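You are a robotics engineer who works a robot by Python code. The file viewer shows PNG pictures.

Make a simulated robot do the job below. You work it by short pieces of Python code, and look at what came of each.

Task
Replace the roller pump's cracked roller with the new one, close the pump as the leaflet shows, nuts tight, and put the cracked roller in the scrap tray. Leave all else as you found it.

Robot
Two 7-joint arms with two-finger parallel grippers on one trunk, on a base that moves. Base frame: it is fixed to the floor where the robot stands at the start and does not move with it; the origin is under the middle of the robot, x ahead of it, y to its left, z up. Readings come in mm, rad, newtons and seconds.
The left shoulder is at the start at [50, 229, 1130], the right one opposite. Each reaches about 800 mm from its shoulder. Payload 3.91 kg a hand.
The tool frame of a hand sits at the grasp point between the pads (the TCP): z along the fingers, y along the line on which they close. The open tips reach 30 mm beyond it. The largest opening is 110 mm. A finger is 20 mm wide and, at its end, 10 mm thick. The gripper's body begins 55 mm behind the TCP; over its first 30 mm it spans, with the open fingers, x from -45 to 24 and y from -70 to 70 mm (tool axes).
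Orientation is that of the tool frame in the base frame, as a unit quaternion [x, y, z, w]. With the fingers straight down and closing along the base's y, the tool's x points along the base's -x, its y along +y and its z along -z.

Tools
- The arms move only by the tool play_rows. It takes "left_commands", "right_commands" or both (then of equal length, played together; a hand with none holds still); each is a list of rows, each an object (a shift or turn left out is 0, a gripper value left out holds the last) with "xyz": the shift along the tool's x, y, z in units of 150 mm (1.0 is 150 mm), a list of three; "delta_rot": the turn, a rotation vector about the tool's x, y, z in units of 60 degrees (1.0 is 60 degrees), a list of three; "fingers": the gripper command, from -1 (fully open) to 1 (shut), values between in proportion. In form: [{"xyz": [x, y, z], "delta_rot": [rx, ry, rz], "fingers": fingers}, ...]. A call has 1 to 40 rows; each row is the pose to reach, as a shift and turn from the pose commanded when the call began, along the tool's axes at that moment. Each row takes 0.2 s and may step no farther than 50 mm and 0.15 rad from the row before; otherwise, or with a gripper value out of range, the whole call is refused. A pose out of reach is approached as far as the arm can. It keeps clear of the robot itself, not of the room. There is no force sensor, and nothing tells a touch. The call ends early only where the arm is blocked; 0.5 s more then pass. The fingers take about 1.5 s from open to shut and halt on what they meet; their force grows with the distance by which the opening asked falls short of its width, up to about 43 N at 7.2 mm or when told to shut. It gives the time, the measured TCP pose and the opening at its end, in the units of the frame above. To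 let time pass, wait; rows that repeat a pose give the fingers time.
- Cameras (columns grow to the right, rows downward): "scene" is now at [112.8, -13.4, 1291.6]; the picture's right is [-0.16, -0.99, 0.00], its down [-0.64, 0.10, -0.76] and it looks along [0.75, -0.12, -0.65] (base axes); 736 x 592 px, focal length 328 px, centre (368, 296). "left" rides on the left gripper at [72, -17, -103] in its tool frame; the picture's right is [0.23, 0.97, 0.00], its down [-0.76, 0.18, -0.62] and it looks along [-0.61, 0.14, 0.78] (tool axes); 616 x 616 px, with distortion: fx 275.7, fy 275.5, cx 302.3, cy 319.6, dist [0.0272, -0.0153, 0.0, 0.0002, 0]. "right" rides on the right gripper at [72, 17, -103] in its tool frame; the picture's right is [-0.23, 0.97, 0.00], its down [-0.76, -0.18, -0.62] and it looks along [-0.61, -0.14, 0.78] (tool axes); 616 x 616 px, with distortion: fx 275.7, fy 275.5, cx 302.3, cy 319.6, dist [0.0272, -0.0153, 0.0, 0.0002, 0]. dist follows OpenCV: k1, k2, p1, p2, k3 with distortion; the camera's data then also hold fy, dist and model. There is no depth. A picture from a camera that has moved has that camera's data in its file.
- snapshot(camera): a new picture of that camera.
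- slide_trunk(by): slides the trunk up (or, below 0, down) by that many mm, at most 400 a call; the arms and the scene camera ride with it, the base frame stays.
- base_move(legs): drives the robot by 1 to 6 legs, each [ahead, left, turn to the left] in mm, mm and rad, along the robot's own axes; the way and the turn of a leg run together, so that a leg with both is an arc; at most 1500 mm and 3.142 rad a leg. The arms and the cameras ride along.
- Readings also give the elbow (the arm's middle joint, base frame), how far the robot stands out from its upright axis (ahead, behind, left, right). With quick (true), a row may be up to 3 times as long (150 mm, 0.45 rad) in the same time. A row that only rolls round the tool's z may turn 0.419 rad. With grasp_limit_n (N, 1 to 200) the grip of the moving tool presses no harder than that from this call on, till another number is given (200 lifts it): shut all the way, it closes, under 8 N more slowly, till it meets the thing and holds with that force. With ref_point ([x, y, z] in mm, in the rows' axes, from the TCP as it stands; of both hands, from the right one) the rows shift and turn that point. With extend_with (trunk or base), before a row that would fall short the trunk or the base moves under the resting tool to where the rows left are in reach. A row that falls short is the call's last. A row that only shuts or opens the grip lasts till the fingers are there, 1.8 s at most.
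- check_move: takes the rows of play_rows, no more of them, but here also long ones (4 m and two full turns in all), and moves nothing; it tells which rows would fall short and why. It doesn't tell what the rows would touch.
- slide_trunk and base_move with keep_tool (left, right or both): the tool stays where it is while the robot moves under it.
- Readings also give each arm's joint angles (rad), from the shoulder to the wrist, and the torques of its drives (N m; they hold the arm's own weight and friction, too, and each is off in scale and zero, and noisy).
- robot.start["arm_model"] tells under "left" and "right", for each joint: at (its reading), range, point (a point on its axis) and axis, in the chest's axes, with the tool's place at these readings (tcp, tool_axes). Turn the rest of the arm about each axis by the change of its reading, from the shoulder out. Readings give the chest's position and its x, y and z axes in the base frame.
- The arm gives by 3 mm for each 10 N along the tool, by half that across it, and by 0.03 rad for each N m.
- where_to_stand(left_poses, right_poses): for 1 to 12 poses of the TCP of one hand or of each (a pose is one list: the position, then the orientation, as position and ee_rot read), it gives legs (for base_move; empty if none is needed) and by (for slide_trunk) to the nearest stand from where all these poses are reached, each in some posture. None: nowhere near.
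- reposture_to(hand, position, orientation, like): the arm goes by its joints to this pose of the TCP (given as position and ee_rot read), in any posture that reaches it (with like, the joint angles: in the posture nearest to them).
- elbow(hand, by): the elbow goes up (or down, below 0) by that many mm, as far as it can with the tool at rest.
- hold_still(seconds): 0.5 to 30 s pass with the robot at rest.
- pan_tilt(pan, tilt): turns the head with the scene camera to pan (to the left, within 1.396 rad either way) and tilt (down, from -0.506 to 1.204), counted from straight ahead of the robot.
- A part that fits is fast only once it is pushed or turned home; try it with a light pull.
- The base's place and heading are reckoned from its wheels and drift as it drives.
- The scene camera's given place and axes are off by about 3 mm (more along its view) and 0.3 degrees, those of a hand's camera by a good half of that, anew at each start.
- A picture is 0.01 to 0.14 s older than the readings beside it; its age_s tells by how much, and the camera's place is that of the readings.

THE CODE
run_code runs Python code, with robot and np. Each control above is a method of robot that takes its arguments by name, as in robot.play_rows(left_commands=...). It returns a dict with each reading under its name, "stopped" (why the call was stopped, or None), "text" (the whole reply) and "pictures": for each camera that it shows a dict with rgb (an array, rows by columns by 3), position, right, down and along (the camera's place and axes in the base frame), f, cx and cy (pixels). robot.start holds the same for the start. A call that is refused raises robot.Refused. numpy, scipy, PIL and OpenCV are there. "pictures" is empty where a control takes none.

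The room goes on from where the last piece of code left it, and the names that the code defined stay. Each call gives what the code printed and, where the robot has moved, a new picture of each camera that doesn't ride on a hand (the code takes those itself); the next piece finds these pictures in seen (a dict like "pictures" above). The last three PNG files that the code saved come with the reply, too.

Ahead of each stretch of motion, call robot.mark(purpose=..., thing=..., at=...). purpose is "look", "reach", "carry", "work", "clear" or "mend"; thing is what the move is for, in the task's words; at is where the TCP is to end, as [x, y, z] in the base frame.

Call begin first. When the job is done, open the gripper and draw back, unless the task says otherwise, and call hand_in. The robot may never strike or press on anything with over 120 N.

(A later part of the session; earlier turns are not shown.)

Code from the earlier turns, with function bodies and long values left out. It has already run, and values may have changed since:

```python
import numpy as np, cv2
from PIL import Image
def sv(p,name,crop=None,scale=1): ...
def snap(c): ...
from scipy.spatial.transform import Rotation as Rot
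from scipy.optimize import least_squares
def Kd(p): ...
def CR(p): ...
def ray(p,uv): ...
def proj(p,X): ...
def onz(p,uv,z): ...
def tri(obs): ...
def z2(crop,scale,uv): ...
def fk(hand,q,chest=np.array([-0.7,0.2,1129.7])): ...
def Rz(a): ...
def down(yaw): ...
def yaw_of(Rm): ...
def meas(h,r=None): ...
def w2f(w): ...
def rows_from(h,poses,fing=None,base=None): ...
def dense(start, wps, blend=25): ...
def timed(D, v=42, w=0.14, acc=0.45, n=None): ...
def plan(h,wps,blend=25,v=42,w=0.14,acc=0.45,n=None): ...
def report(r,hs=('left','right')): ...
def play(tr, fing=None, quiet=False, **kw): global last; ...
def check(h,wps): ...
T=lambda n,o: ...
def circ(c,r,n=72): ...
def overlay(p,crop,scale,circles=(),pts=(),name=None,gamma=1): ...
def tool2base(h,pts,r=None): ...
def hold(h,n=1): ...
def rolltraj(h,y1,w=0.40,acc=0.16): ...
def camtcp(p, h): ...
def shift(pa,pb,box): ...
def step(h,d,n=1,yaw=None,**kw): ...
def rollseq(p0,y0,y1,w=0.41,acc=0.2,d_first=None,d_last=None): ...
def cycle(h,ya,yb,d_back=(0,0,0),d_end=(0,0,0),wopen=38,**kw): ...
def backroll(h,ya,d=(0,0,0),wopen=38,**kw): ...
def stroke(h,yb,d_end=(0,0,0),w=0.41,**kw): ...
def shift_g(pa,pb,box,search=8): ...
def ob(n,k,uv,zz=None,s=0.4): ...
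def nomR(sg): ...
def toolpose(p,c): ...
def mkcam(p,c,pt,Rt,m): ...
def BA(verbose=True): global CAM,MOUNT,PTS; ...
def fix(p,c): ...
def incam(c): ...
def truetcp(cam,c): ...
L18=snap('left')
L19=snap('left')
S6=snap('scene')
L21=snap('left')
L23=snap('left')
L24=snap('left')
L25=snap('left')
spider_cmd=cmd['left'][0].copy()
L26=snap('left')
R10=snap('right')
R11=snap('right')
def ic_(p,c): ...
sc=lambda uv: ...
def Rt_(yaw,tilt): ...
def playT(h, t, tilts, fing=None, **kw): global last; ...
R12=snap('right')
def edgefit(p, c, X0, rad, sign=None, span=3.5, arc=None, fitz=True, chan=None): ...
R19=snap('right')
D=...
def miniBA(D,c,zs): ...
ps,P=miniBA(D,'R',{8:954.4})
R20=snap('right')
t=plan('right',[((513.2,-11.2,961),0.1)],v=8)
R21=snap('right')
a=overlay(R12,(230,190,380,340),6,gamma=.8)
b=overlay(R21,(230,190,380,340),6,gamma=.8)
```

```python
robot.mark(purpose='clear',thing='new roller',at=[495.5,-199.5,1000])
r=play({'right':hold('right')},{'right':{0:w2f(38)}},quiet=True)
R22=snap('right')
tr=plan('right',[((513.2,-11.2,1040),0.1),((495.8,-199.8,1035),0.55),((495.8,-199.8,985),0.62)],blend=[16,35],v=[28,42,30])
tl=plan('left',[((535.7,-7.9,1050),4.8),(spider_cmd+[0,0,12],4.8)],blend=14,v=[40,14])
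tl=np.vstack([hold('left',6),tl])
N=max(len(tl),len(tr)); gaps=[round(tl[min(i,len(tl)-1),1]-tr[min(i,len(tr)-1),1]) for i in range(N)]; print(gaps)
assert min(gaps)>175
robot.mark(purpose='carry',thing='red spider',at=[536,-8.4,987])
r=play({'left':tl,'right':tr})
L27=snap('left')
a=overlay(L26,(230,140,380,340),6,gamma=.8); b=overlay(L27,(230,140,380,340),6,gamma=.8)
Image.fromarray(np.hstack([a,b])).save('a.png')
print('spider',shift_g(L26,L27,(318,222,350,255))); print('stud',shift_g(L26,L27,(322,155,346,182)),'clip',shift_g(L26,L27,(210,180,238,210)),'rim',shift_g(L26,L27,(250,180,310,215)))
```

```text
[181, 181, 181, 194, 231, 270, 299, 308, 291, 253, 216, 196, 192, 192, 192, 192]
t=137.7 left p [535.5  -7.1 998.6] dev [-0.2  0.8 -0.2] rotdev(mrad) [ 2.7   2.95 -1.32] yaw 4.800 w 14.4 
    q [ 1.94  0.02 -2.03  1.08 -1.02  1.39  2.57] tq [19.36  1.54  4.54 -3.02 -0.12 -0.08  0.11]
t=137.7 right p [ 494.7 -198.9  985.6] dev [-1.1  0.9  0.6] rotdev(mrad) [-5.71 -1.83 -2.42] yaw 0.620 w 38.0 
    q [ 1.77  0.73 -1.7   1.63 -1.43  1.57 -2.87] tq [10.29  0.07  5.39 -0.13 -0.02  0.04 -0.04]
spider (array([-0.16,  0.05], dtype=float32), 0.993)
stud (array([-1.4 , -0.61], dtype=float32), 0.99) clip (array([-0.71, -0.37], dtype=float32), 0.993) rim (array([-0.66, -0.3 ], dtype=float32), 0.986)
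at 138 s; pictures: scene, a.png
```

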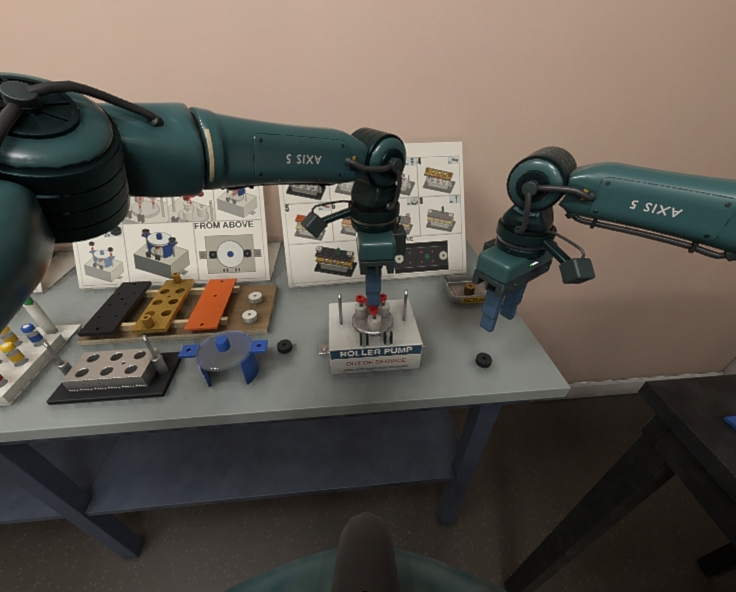

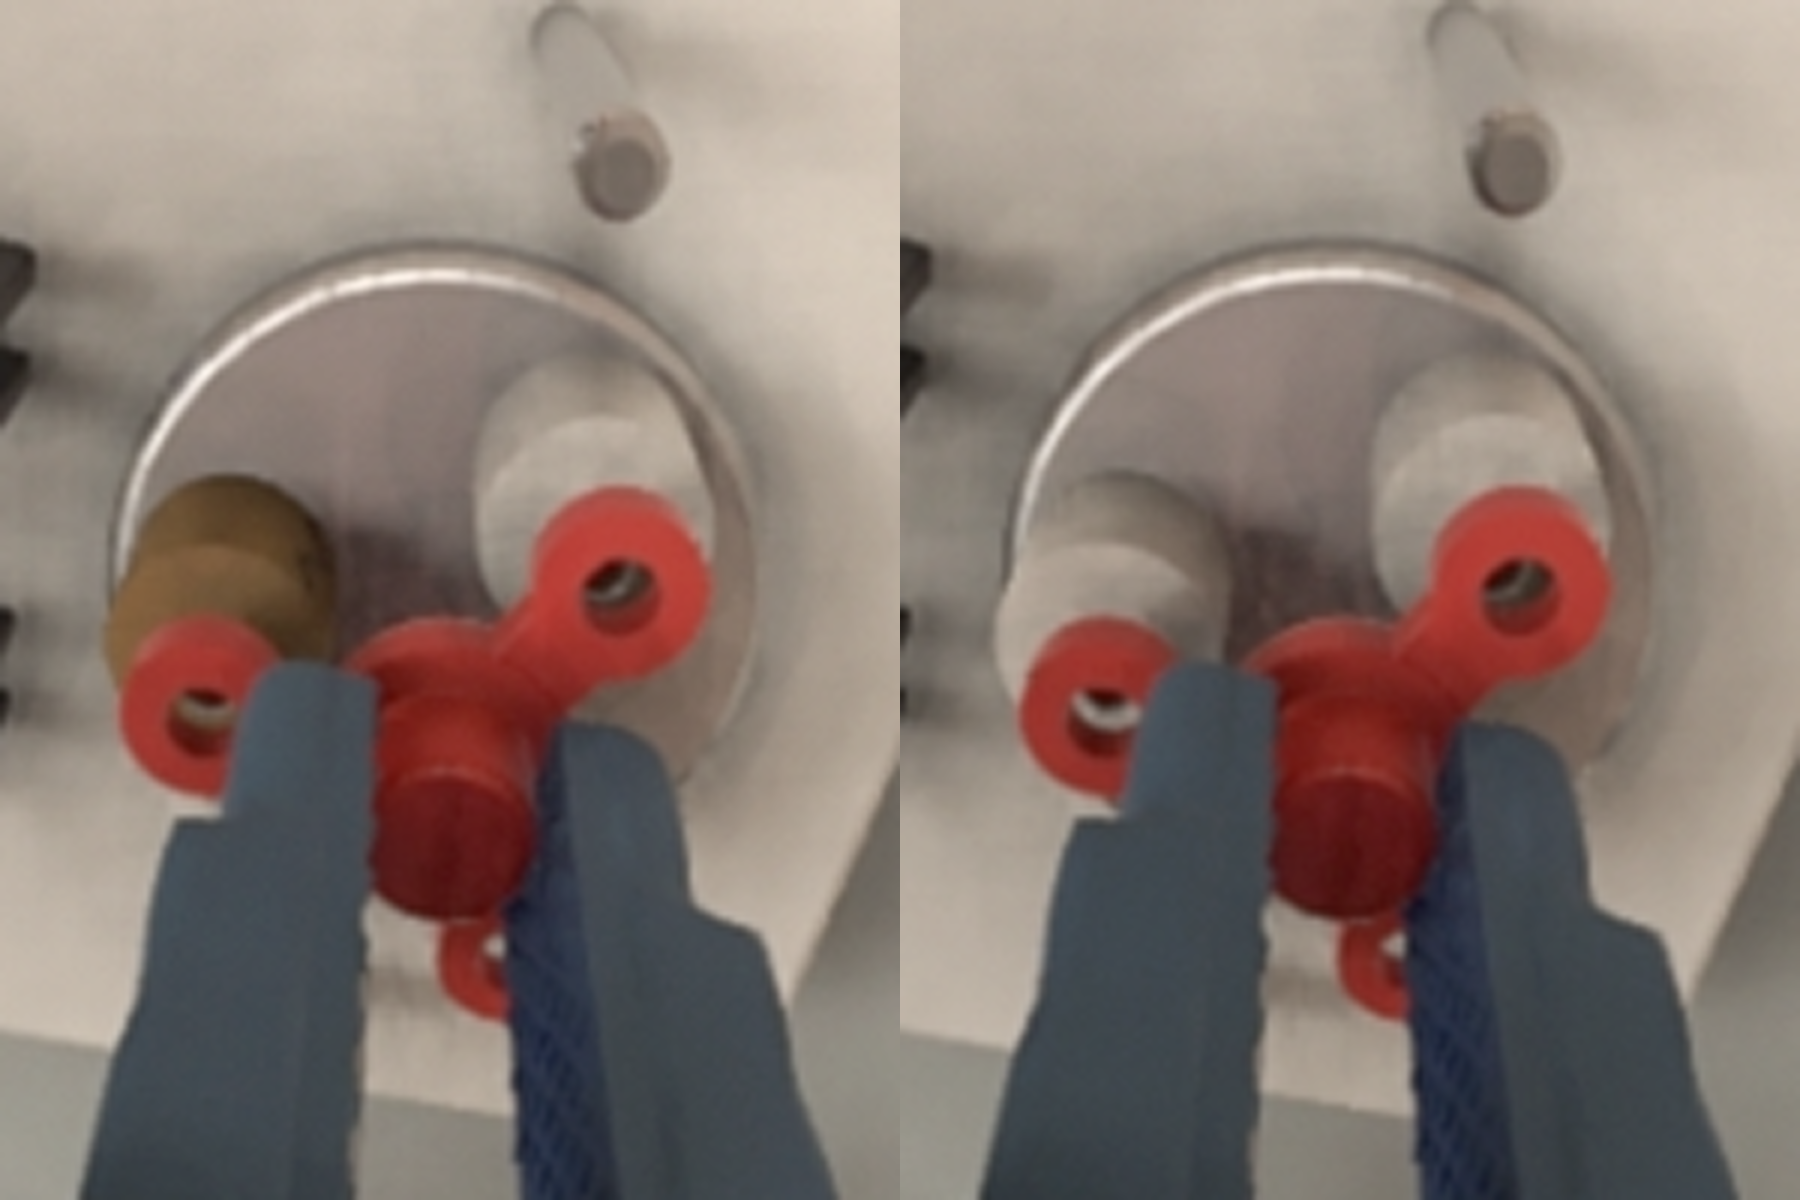

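```python
ic=incam('L')
print('stud tip z?',tri([(fix(L25,'L'),z2((230,140),6,(647,178))),(fix(R10,'R'),z2((200,150),7,(1388,962))),(fix(L23,'L'),z2((220,130),7,(775,170)))]))
for zt in (980,982):
  a=onz(ic,z2((230,140),6,(647,178)),986.9-zt); b=onz(ic,z2((230,140),6,(621,172)),998.5-zt); c=onz(ic,z2((230,140),6,(613,168)),998.6-zt)
  print(a,b,c,'hand error in base',-down(4.8)@np.r_[(c-a)[:2],0])
print(edgefit(L25,'L',a,3,sign=1,span=3,fitz=False),edgefit(L27,'L',c,3,sign=1,span=3,fitz=False))
for P_,zt in ((L24,986.9),(L25,986.9),(L26,998.5),(L27,998.6)):
    cen=down(4.8).T@(np.array([535.9,-8.5,920])-[535.8,-8.5,zt])
    print('disc',edgefit(P_,'L',cen,35,sign=1,span=4,fitz=False,arc=np.linspace(-1.3,1.3,60)))
```

```text
stud tip z? (array([531.63,  45.22, 981.28]), [array([ 1.9, -0.9]), array([ 0.4, -0.4]), array([-1.2,  1.5])])
[54.16 -0.68  6.9 ] [52.39 -0.64 18.5 ] [52.47 -1.19 18.6 ] hand error in base [0.37 1.72 0.  ]
[54.45 -0.98  4.9 ] [52.68 -0.91 16.5 ] [52.77 -1.46 16.6 ] hand error in base [0.33 1.72 0.  ]
(array([54.55, -1.1 ,  4.9 ]), np.float64(2.9399247540656552)) (array([52.96, -1.37, 16.6 ]), np.float64(2.908735725808517))
disc (array([-2.9,  0.8, 66.9]), np.float64(35.67790004129369))
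disc (array([-2.91,  0.8 , 66.9 ]), np.float64(35.71131794939264))
disc (array([-0.96, -0.4 , 78.5 ]), np.float64(35.82672344991286))
disc (array([ 4.12, -0.83, 78.6 ]), np.float64(30.89776484151347))
at 138 s; pictures: none, as the robot has not moved
```

```python
r=step('left',(-0.3,-1.6,-3.2),n=2)
L28=snap('left'); zt=r['left_position'][2]
a0=edgefit(L25,'L',(54.4,-1,5.4),3,sign=1,span=3,fitz=False)[0]
c=edgefit(L28,'L',(54,-1,zt-981.5),3,sign=1,span=4,fitz=False); print(a0,c,'hand error',-down(4.8)@np.r_[(c[0]-a0)[:2],0])
a=overlay(L25,(230,140,380,340),6,gamma=.8); b=overlay(L28,(230,140,380,340),6,gamma=.8)
Image.fromarray(np.hstack([a,b])).save('a.png')
```

```text
t=138.4 left p [535.8 -10.9 995.8] dev [ 0.4 -1.4  0.2] rotdev(mrad) [ 2.83  0.12 -4.15] yaw 4.800 w 14.4 
    q [ 1.94  0.01 -2.03  1.07 -1.02  1.38  2.57] tq [18.86  1.44  4.37 -3.27 -0.12 -0.06  0.09]
[54.47 -1.02  5.4 ] (array([54.91, -1.2 , 14.3 ]), np.float64(2.9641174515090865)) hand error [ 0.22 -0.42  0.  ]
at 138 s; pictures: scene, a.png
```

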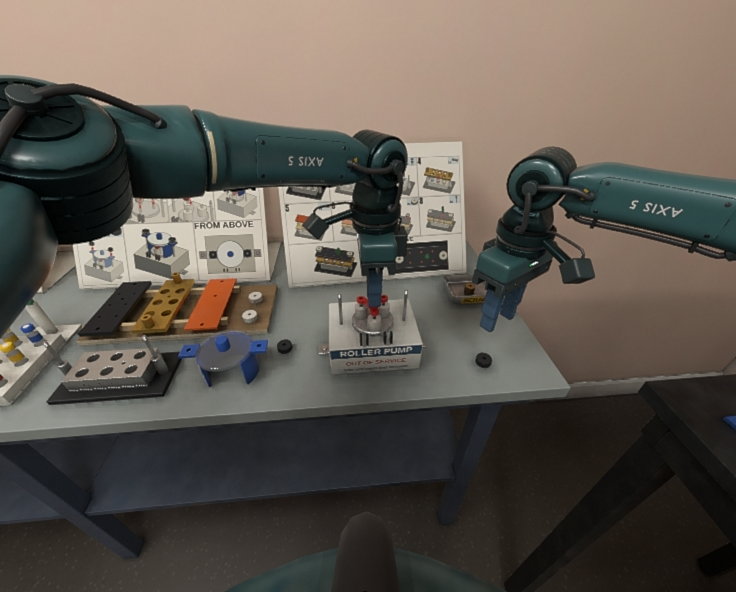

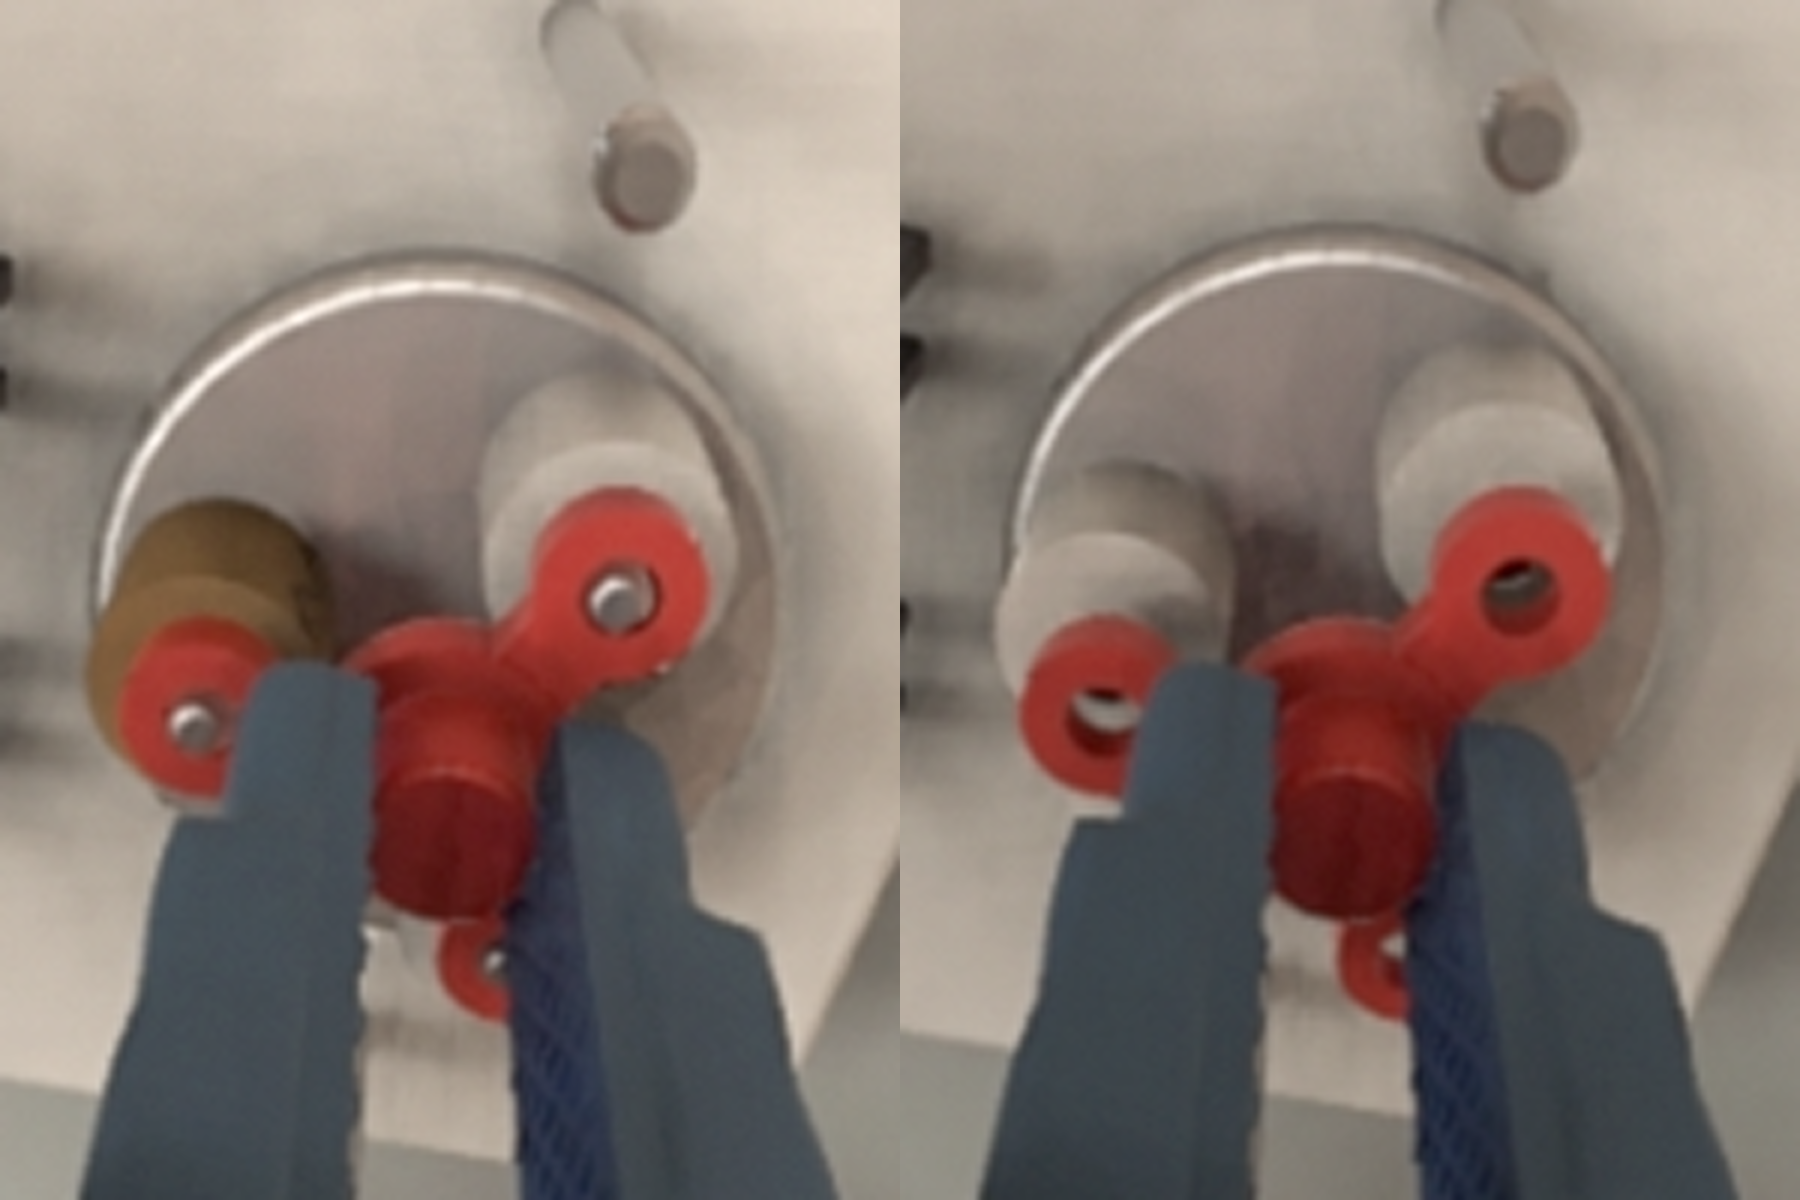

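```python
t=plan('left',[((535.4,-8.6,985.8),4.8)],v=3.5)
r=play({'left':t})
L29=snap('left')
print('spider',shift_g(L25,L29,(318,222,350,255)),'stud',shift_g(L25,L29,(326,157,350,184)),'clip',shift_g(L25,L29,(205,180,238,210)),'rim',shift_g(L25,L29,(270,178,330,200)))
a=overlay(L25,(230,140,380,340),6,gamma=.8); b=overlay(L29,(230,140,380,340),6,gamma=.8)
Image.fromarray(np.hstack([a,b])).save('a.png')
```

```text
t=139.3 left p [536.1  -9.6 986.6] dev [ 0.7 -1.   0.8] rotdev(mrad) [ 2.7   2.95 -4.15] yaw 4.800 w 14.4 
    q [ 1.92  0.02 -2.04  1.08 -1.03  1.36  2.58] tq [19.3   1.42  4.08 -3.6  -0.21 -0.03  0.08]
spider (array([-0.32,  0.22], dtype=float32), 0.985) stud (array([-0.59,  0.57], dtype=float32), 0.995) clip (array([0.22, 0.35], dtype=float32), 0.993) rim (array([-0.11,  0.38], dtype=float32), 0.992)
at 139 s; pictures: scene, a.png
```

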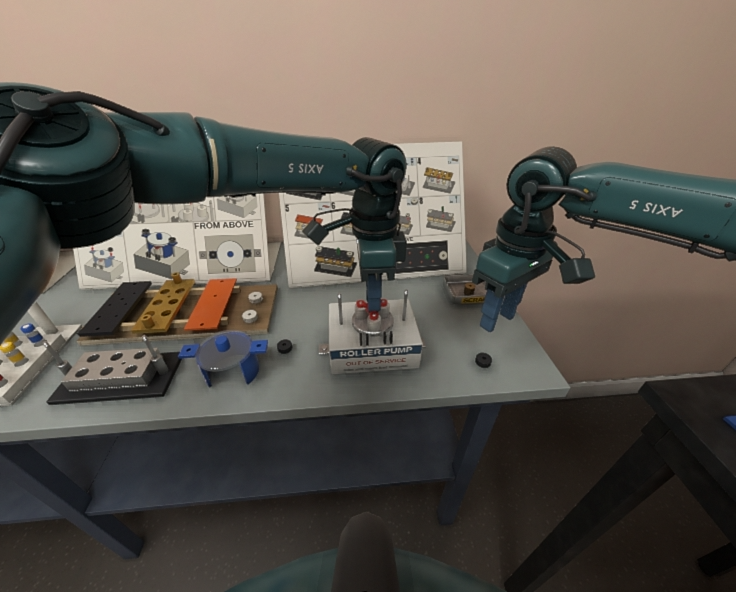

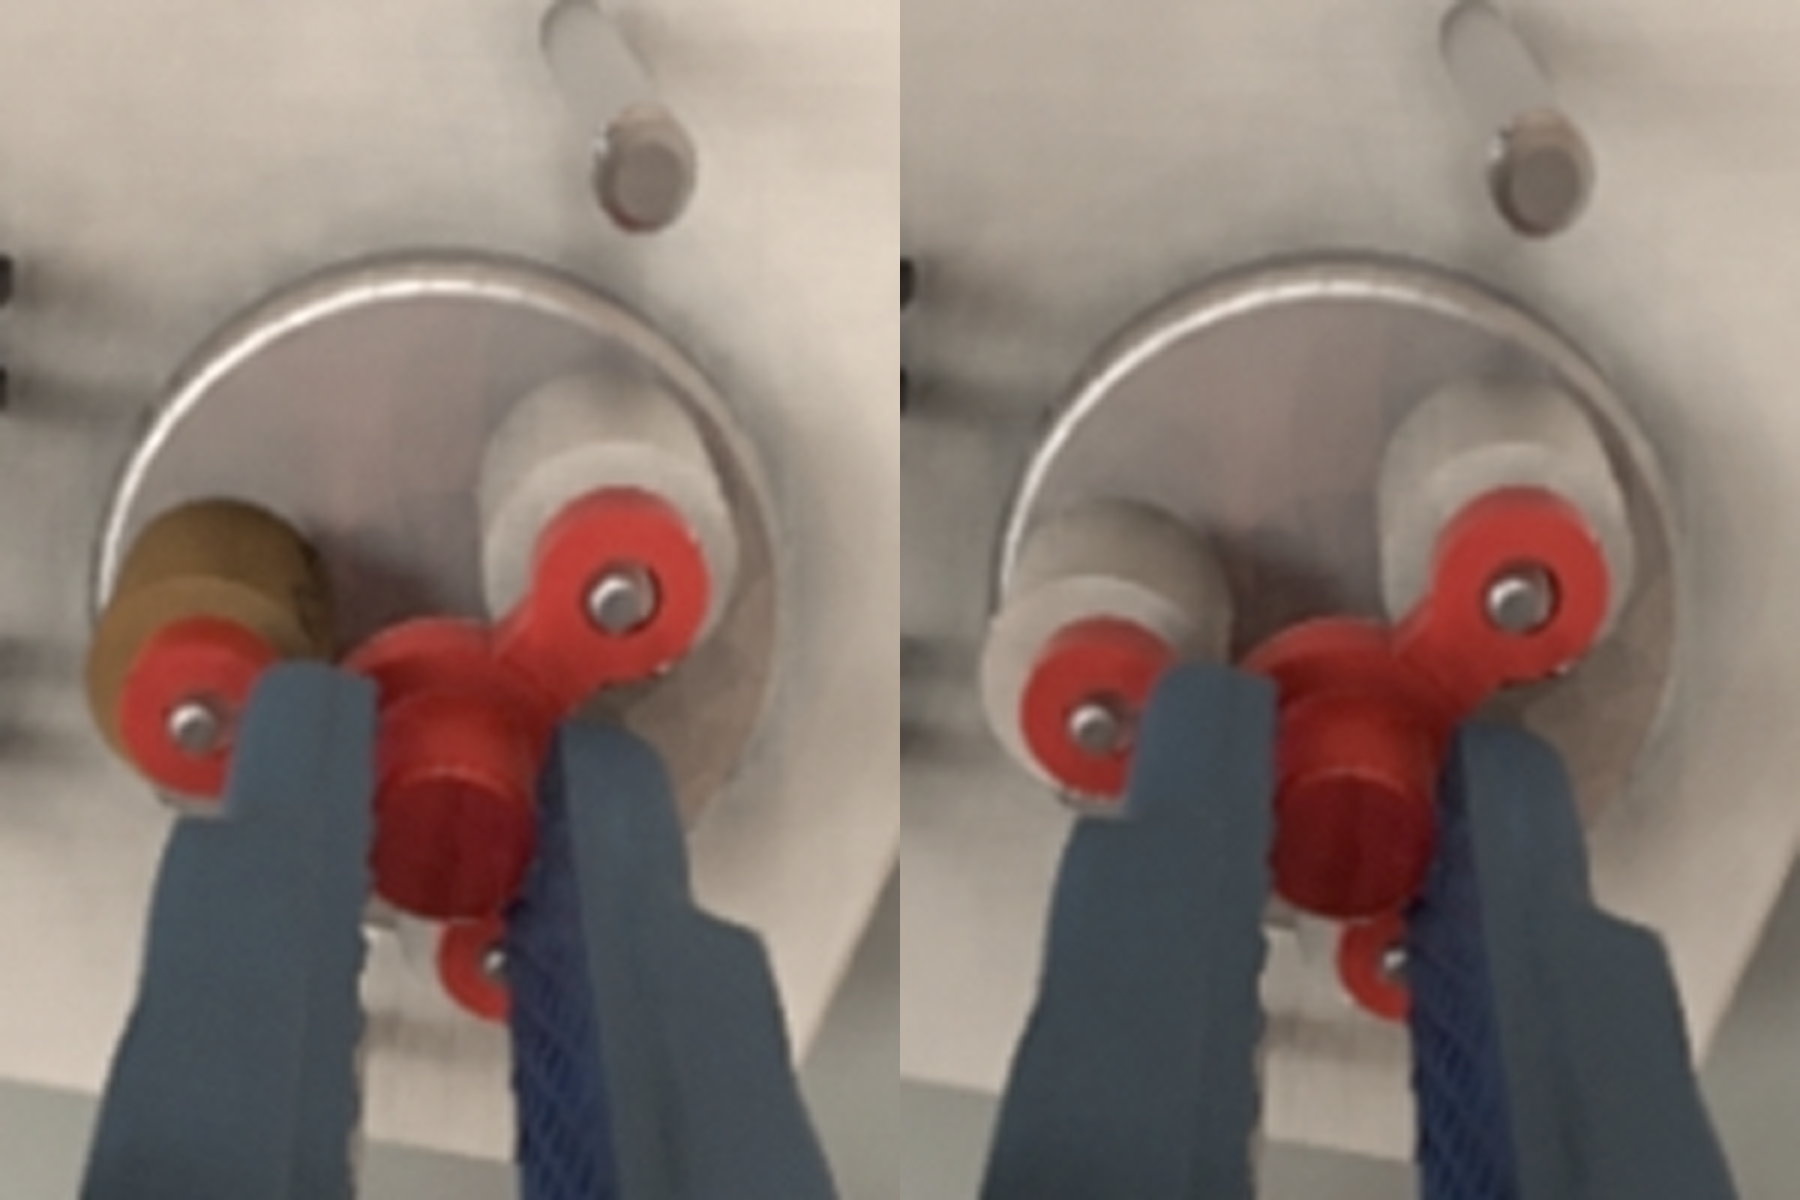

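```python
robot.mark(purpose='clear',thing='red spider',at=[535.4,-8.6,1040])
r=play({'left':hold('left')},{'left':{0:w2f(38)}},quiet=True)
L30=snap('left')
robot.mark(purpose='reach',thing='cover',at=[476,227,951])
t=plan('left',[((535.4,-8.6,1045),4.8),((475.3,227.6,1040),4.8),((475.3,227.6,951),4.8)],blend=[16,40],v=[28,42,22])
r=play({'left':t})
L31=snap('left'); S11=snap('scene')
print('ear',shift_g(L18,L31,(355,122,375,142)),'hole',shift_g(L21,L31,(318,142,344,170)),'board',shift_g(L21,L31,(385,293,410,318)))
a=overlay(L21,(210,100,400,370),4.5,gamma=.7); b=overlay(L31,(210,100,400,370),4.5,gamma=.7)
Image.fromarray(np.hstack([a,b])).save('a.png')
a=overlay(S6,(320,280,430,360),8,gamma=.8); b=overlay(S11,(320,280,430,360),8,gamma=.8)
Image.fromarray(np.hstack([a,b])).save('b.png')
```

```text
t=143.3 left p [475.2 225.7 950.2] dev [-0.1 -1.9 -0.8] rotdev(mrad) [ 1.23  4.3  -4.15] yaw 4.800 w 38.7 
    q [ 2.06  0.73 -2.22  1.73 -1.24  1.24  2.48] tq [15.86 -1.14  5.39 -1.63 -0.13 -0.04  0.09]
ear (array([2.57, 0.76], dtype=float32), 0.969) hole (array([2.18, 0.66], dtype=float32), 0.986) board (array([ 2.59, -1.67], dtype=float32), 0.797)
at 143 s; pictures: scene, a.png, b.png
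```

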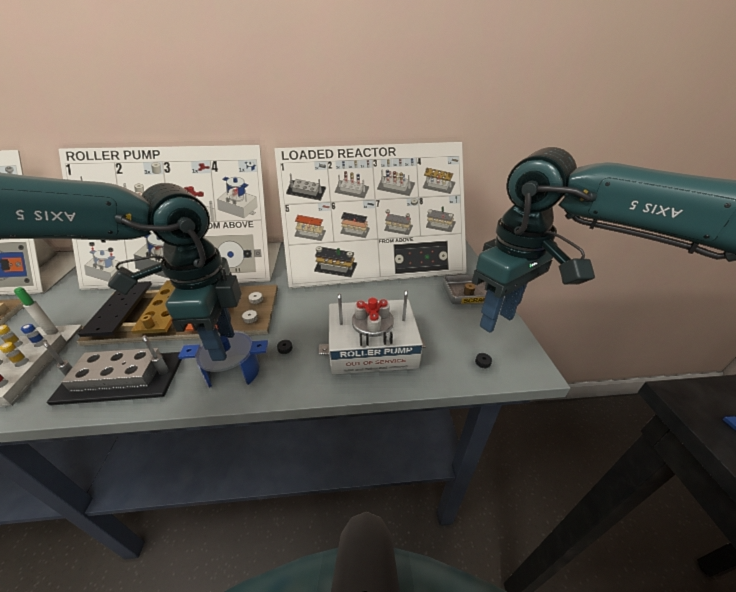

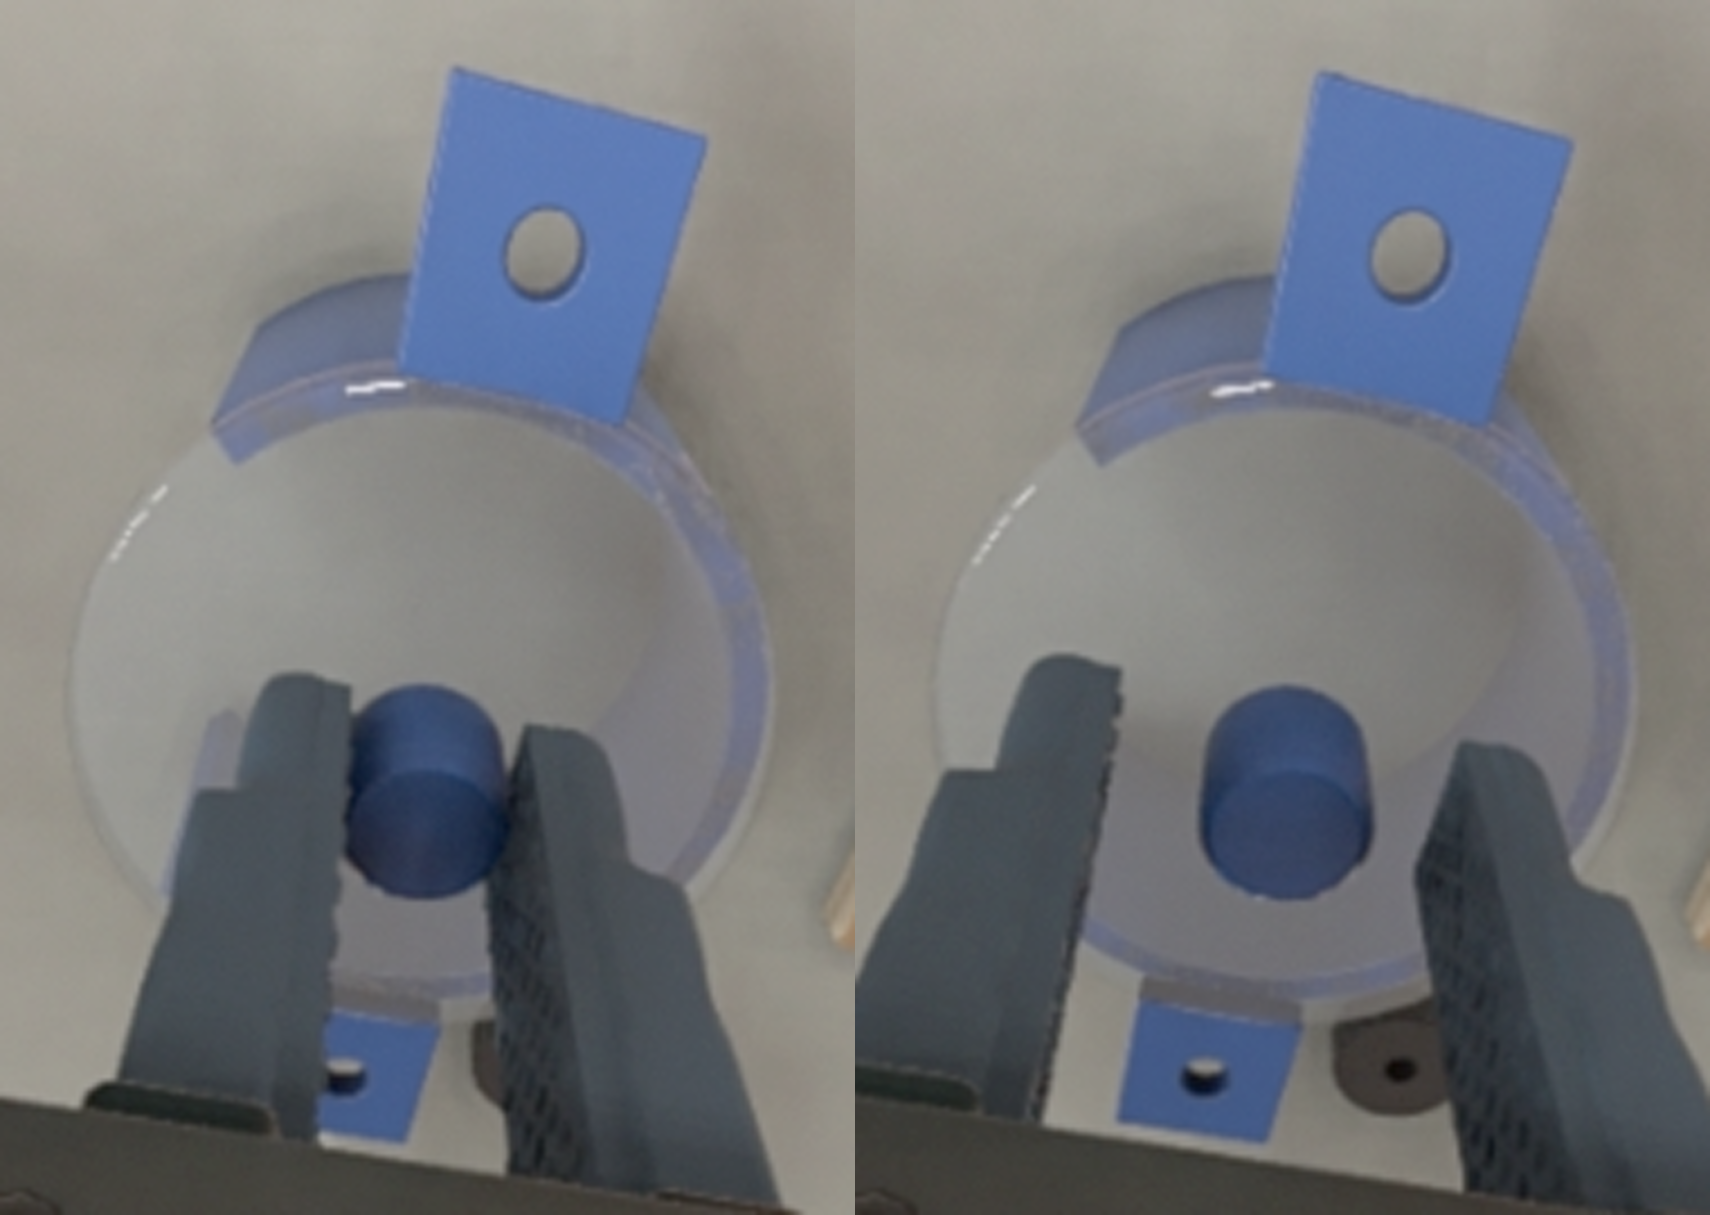

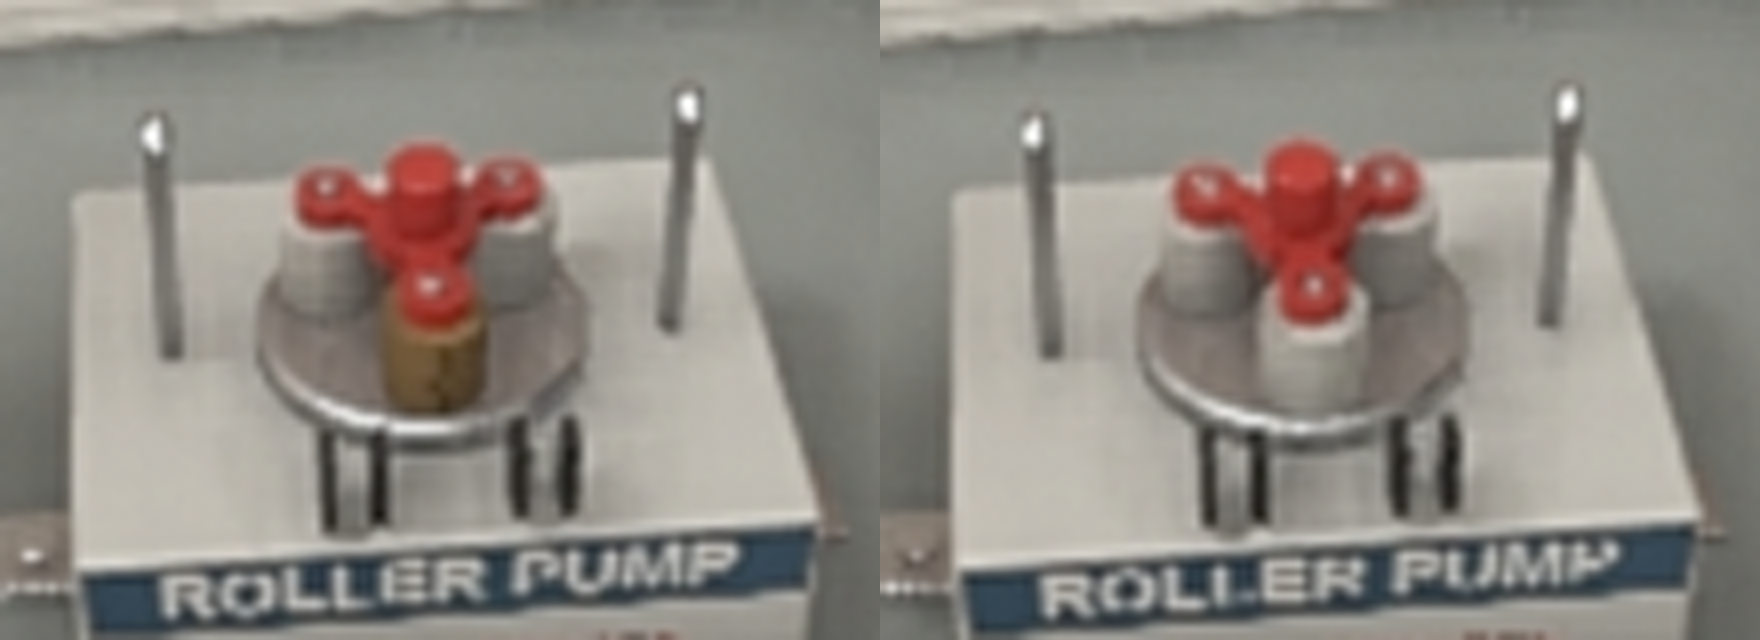

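```python
robot.mark(purpose='carry',thing='cover',at=[536,-8.4,1011.5])
r=play({'left':hold('left')},{'left':{0:1.0}},quiet=True)
t=plan('left',[((475.3,227.6,1095),4.8),((535.6,-8.6,1108),4.8),((535.6,-8.6,1026),4.8)],blend=[45,20],v=[35,42,16])
r=play({'left':t})
L32=snap('left')
print('ear',shift_g(L18,L32,(355,122,375,142)),'ear2',shift_g(L18,L32,(300,106,320,126)),'far ear',shift_g(L18,L32,(292,340,308,355)))
print('clip',shift_g(L19,L32,(215,165,245,205)),'pinL',shift_g(L19,L32,(312,203,338,228)),'pinF',shift_g(L19,L32,(255,222,280,246)))
a=overlay(L19,(210,100,400,370),4.5,gamma=.7); b=overlay(L32,(210,100,400,370),4.5,gamma=.7)
Image.fromarray(np.hstack([a,b])).save('a.png')
```

```text
t=148.1 left p [ 536.6  -10.  1027.1] dev [ 1.  -1.4  1.1] rotdev(mrad) [ 2.7   2.95 -1.32] yaw 4.800 w 18.8 
    q [ 1.99  0.   -2.04  1.04 -0.97  1.43  2.55] tq [18.89  1.57  4.36 -3.77 -0.11 -0.07  0.09]
ear (array([-0.36, -0.37], dtype=float32), 0.997) ear2 (array([ 0.  , -0.19], dtype=float32), 1.0) far ear (array([ 0.1 , -0.54], dtype=float32), 0.956)
clip (array([-0.06, -2.57], dtype=float32), 0.99) pinL (array([ 1.03, -2.5 ], dtype=float32), 0.967) pinF (array([ 1.29, -2.58], dtype=float32), 0.56)
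at 148 s; pictures: scene, a.png
```

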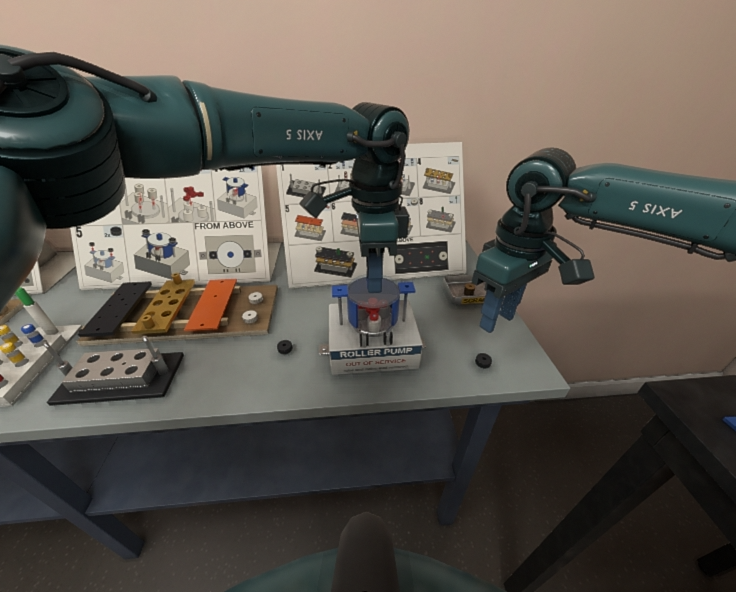

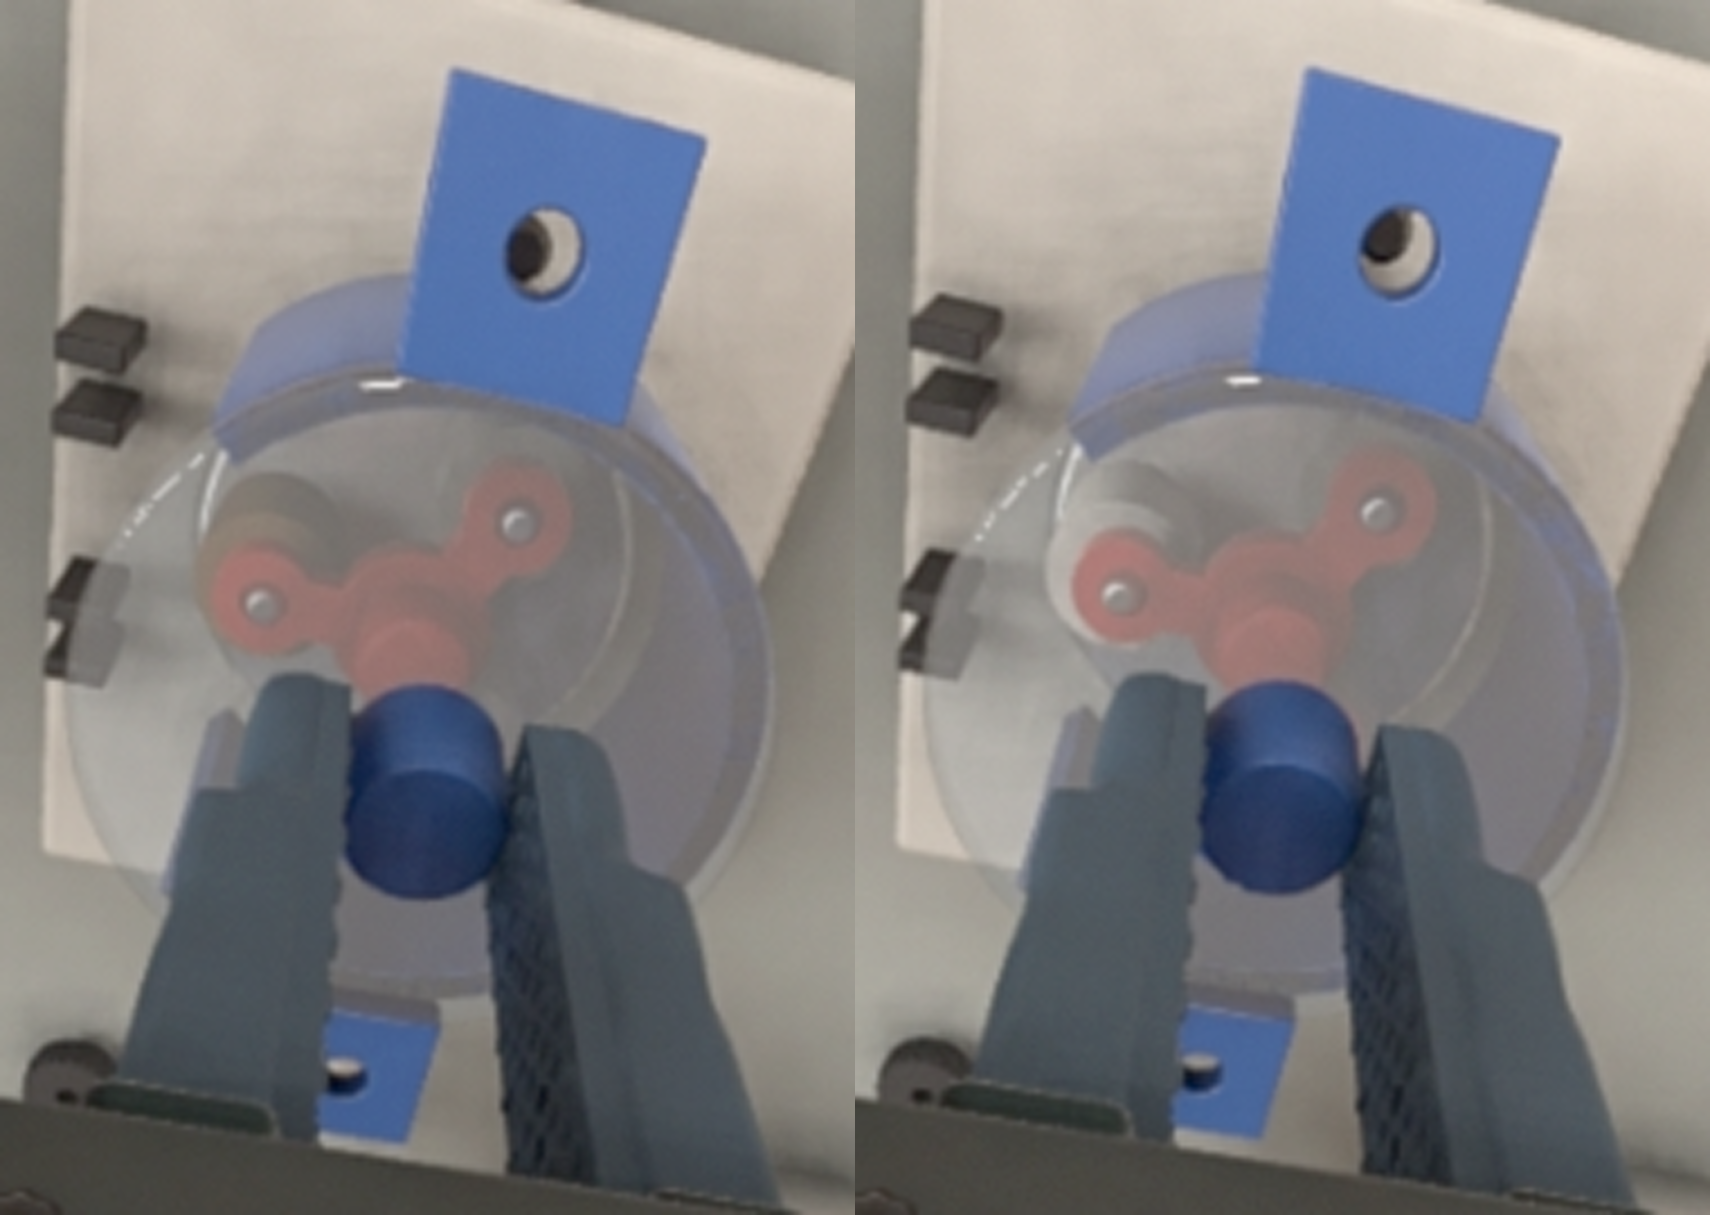

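```python
cz=((210,100),4.5)
hole=onz(ic,z2(*cz,(544,253)),35.8); stud=onz(ic,z2(*cz,(528,238)),45.2)
print(hole,stud,'move hand by',down(4.8)@np.r_[(stud-hole)[:2],0])
print('seated ref',onz(ic,z2(*cz,(545,255)),35.6),onz(ic,z2(*cz,(549,257)),30.3))
for n,a,b in (('pinL',(533,555),(523,513)),('pinF',(257,644),(264,596))):
    pa=onz(ic,z2(*cz,a),1011.6-954.4); pb=onz(ic,z2(*cz,b),1026.5-954.4); print(n,pa,pb,down(4.8)@np.r_[(pb-pa)[:2],0])
```

```text
[54.09 -0.72 35.8 ] [53.87 -1.55 45.2 ] move hand by [-0.81 -0.28  0.  ]
seated ref [53.97 -0.6  35.6 ] [54.53 -0.84 30.3 ]
pinL [19.34 10.12 57.2 ] [19.76  9.73 72.1 ] [-0.42  0.38  0.  ]
pinF [ -0.36 -22.54  57.2 ] [  0.34 -23.09  72.1 ] [-0.61  0.65  0.  ]
at 148 s; pictures: none, as the robot has not moved
```

```python
t=plan('left',[((535.0,-8.3,1022),4.8),((535.1,-8.2,1010),4.8)],v=4,blend=2)
r=play({'left':t})
L33=snap('left')
print('ear',shift_g(L18,L33,(355,122,375,142)),'hole',shift_g(L18,L33,(318,142,344,170)),'clip',shift_g(L18,L33,(215,170,245,210)),'pinL',shift_g(L18,L33,(315,210,341,236)))
a=overlay(L18,(210,100,400,370),4.5,gamma=.7); b=overlay(L33,(210,100,400,370),4.5,gamma=.7)
Image.fromarray(np.hstack([a,b])).save('a.png')
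```

```text
t=149.3 left p [ 536.1   -9.6 1010.7] dev [ 1.  -1.4  0.7] rotdev(mrad) [ 2.7   2.95 -4.15] yaw 4.800 w 18.8 
    q [ 1.97  0.01 -2.04  1.06 -0.98  1.4   2.56] tq [17.51  1.73  3.6  -3.11 -0.1   0.    0.06]
ear (array([-0.37, -0.28], dtype=float32), 0.999) hole (array([ 0.25, -0.61], dtype=float32), 0.879) clip (array([ 0.89, -1.16], dtype=float32), 0.989) pinL (array([ 0.35, -1.28], dtype=float32), 0.96)
at 149 s; pictures: scene, a.png
```

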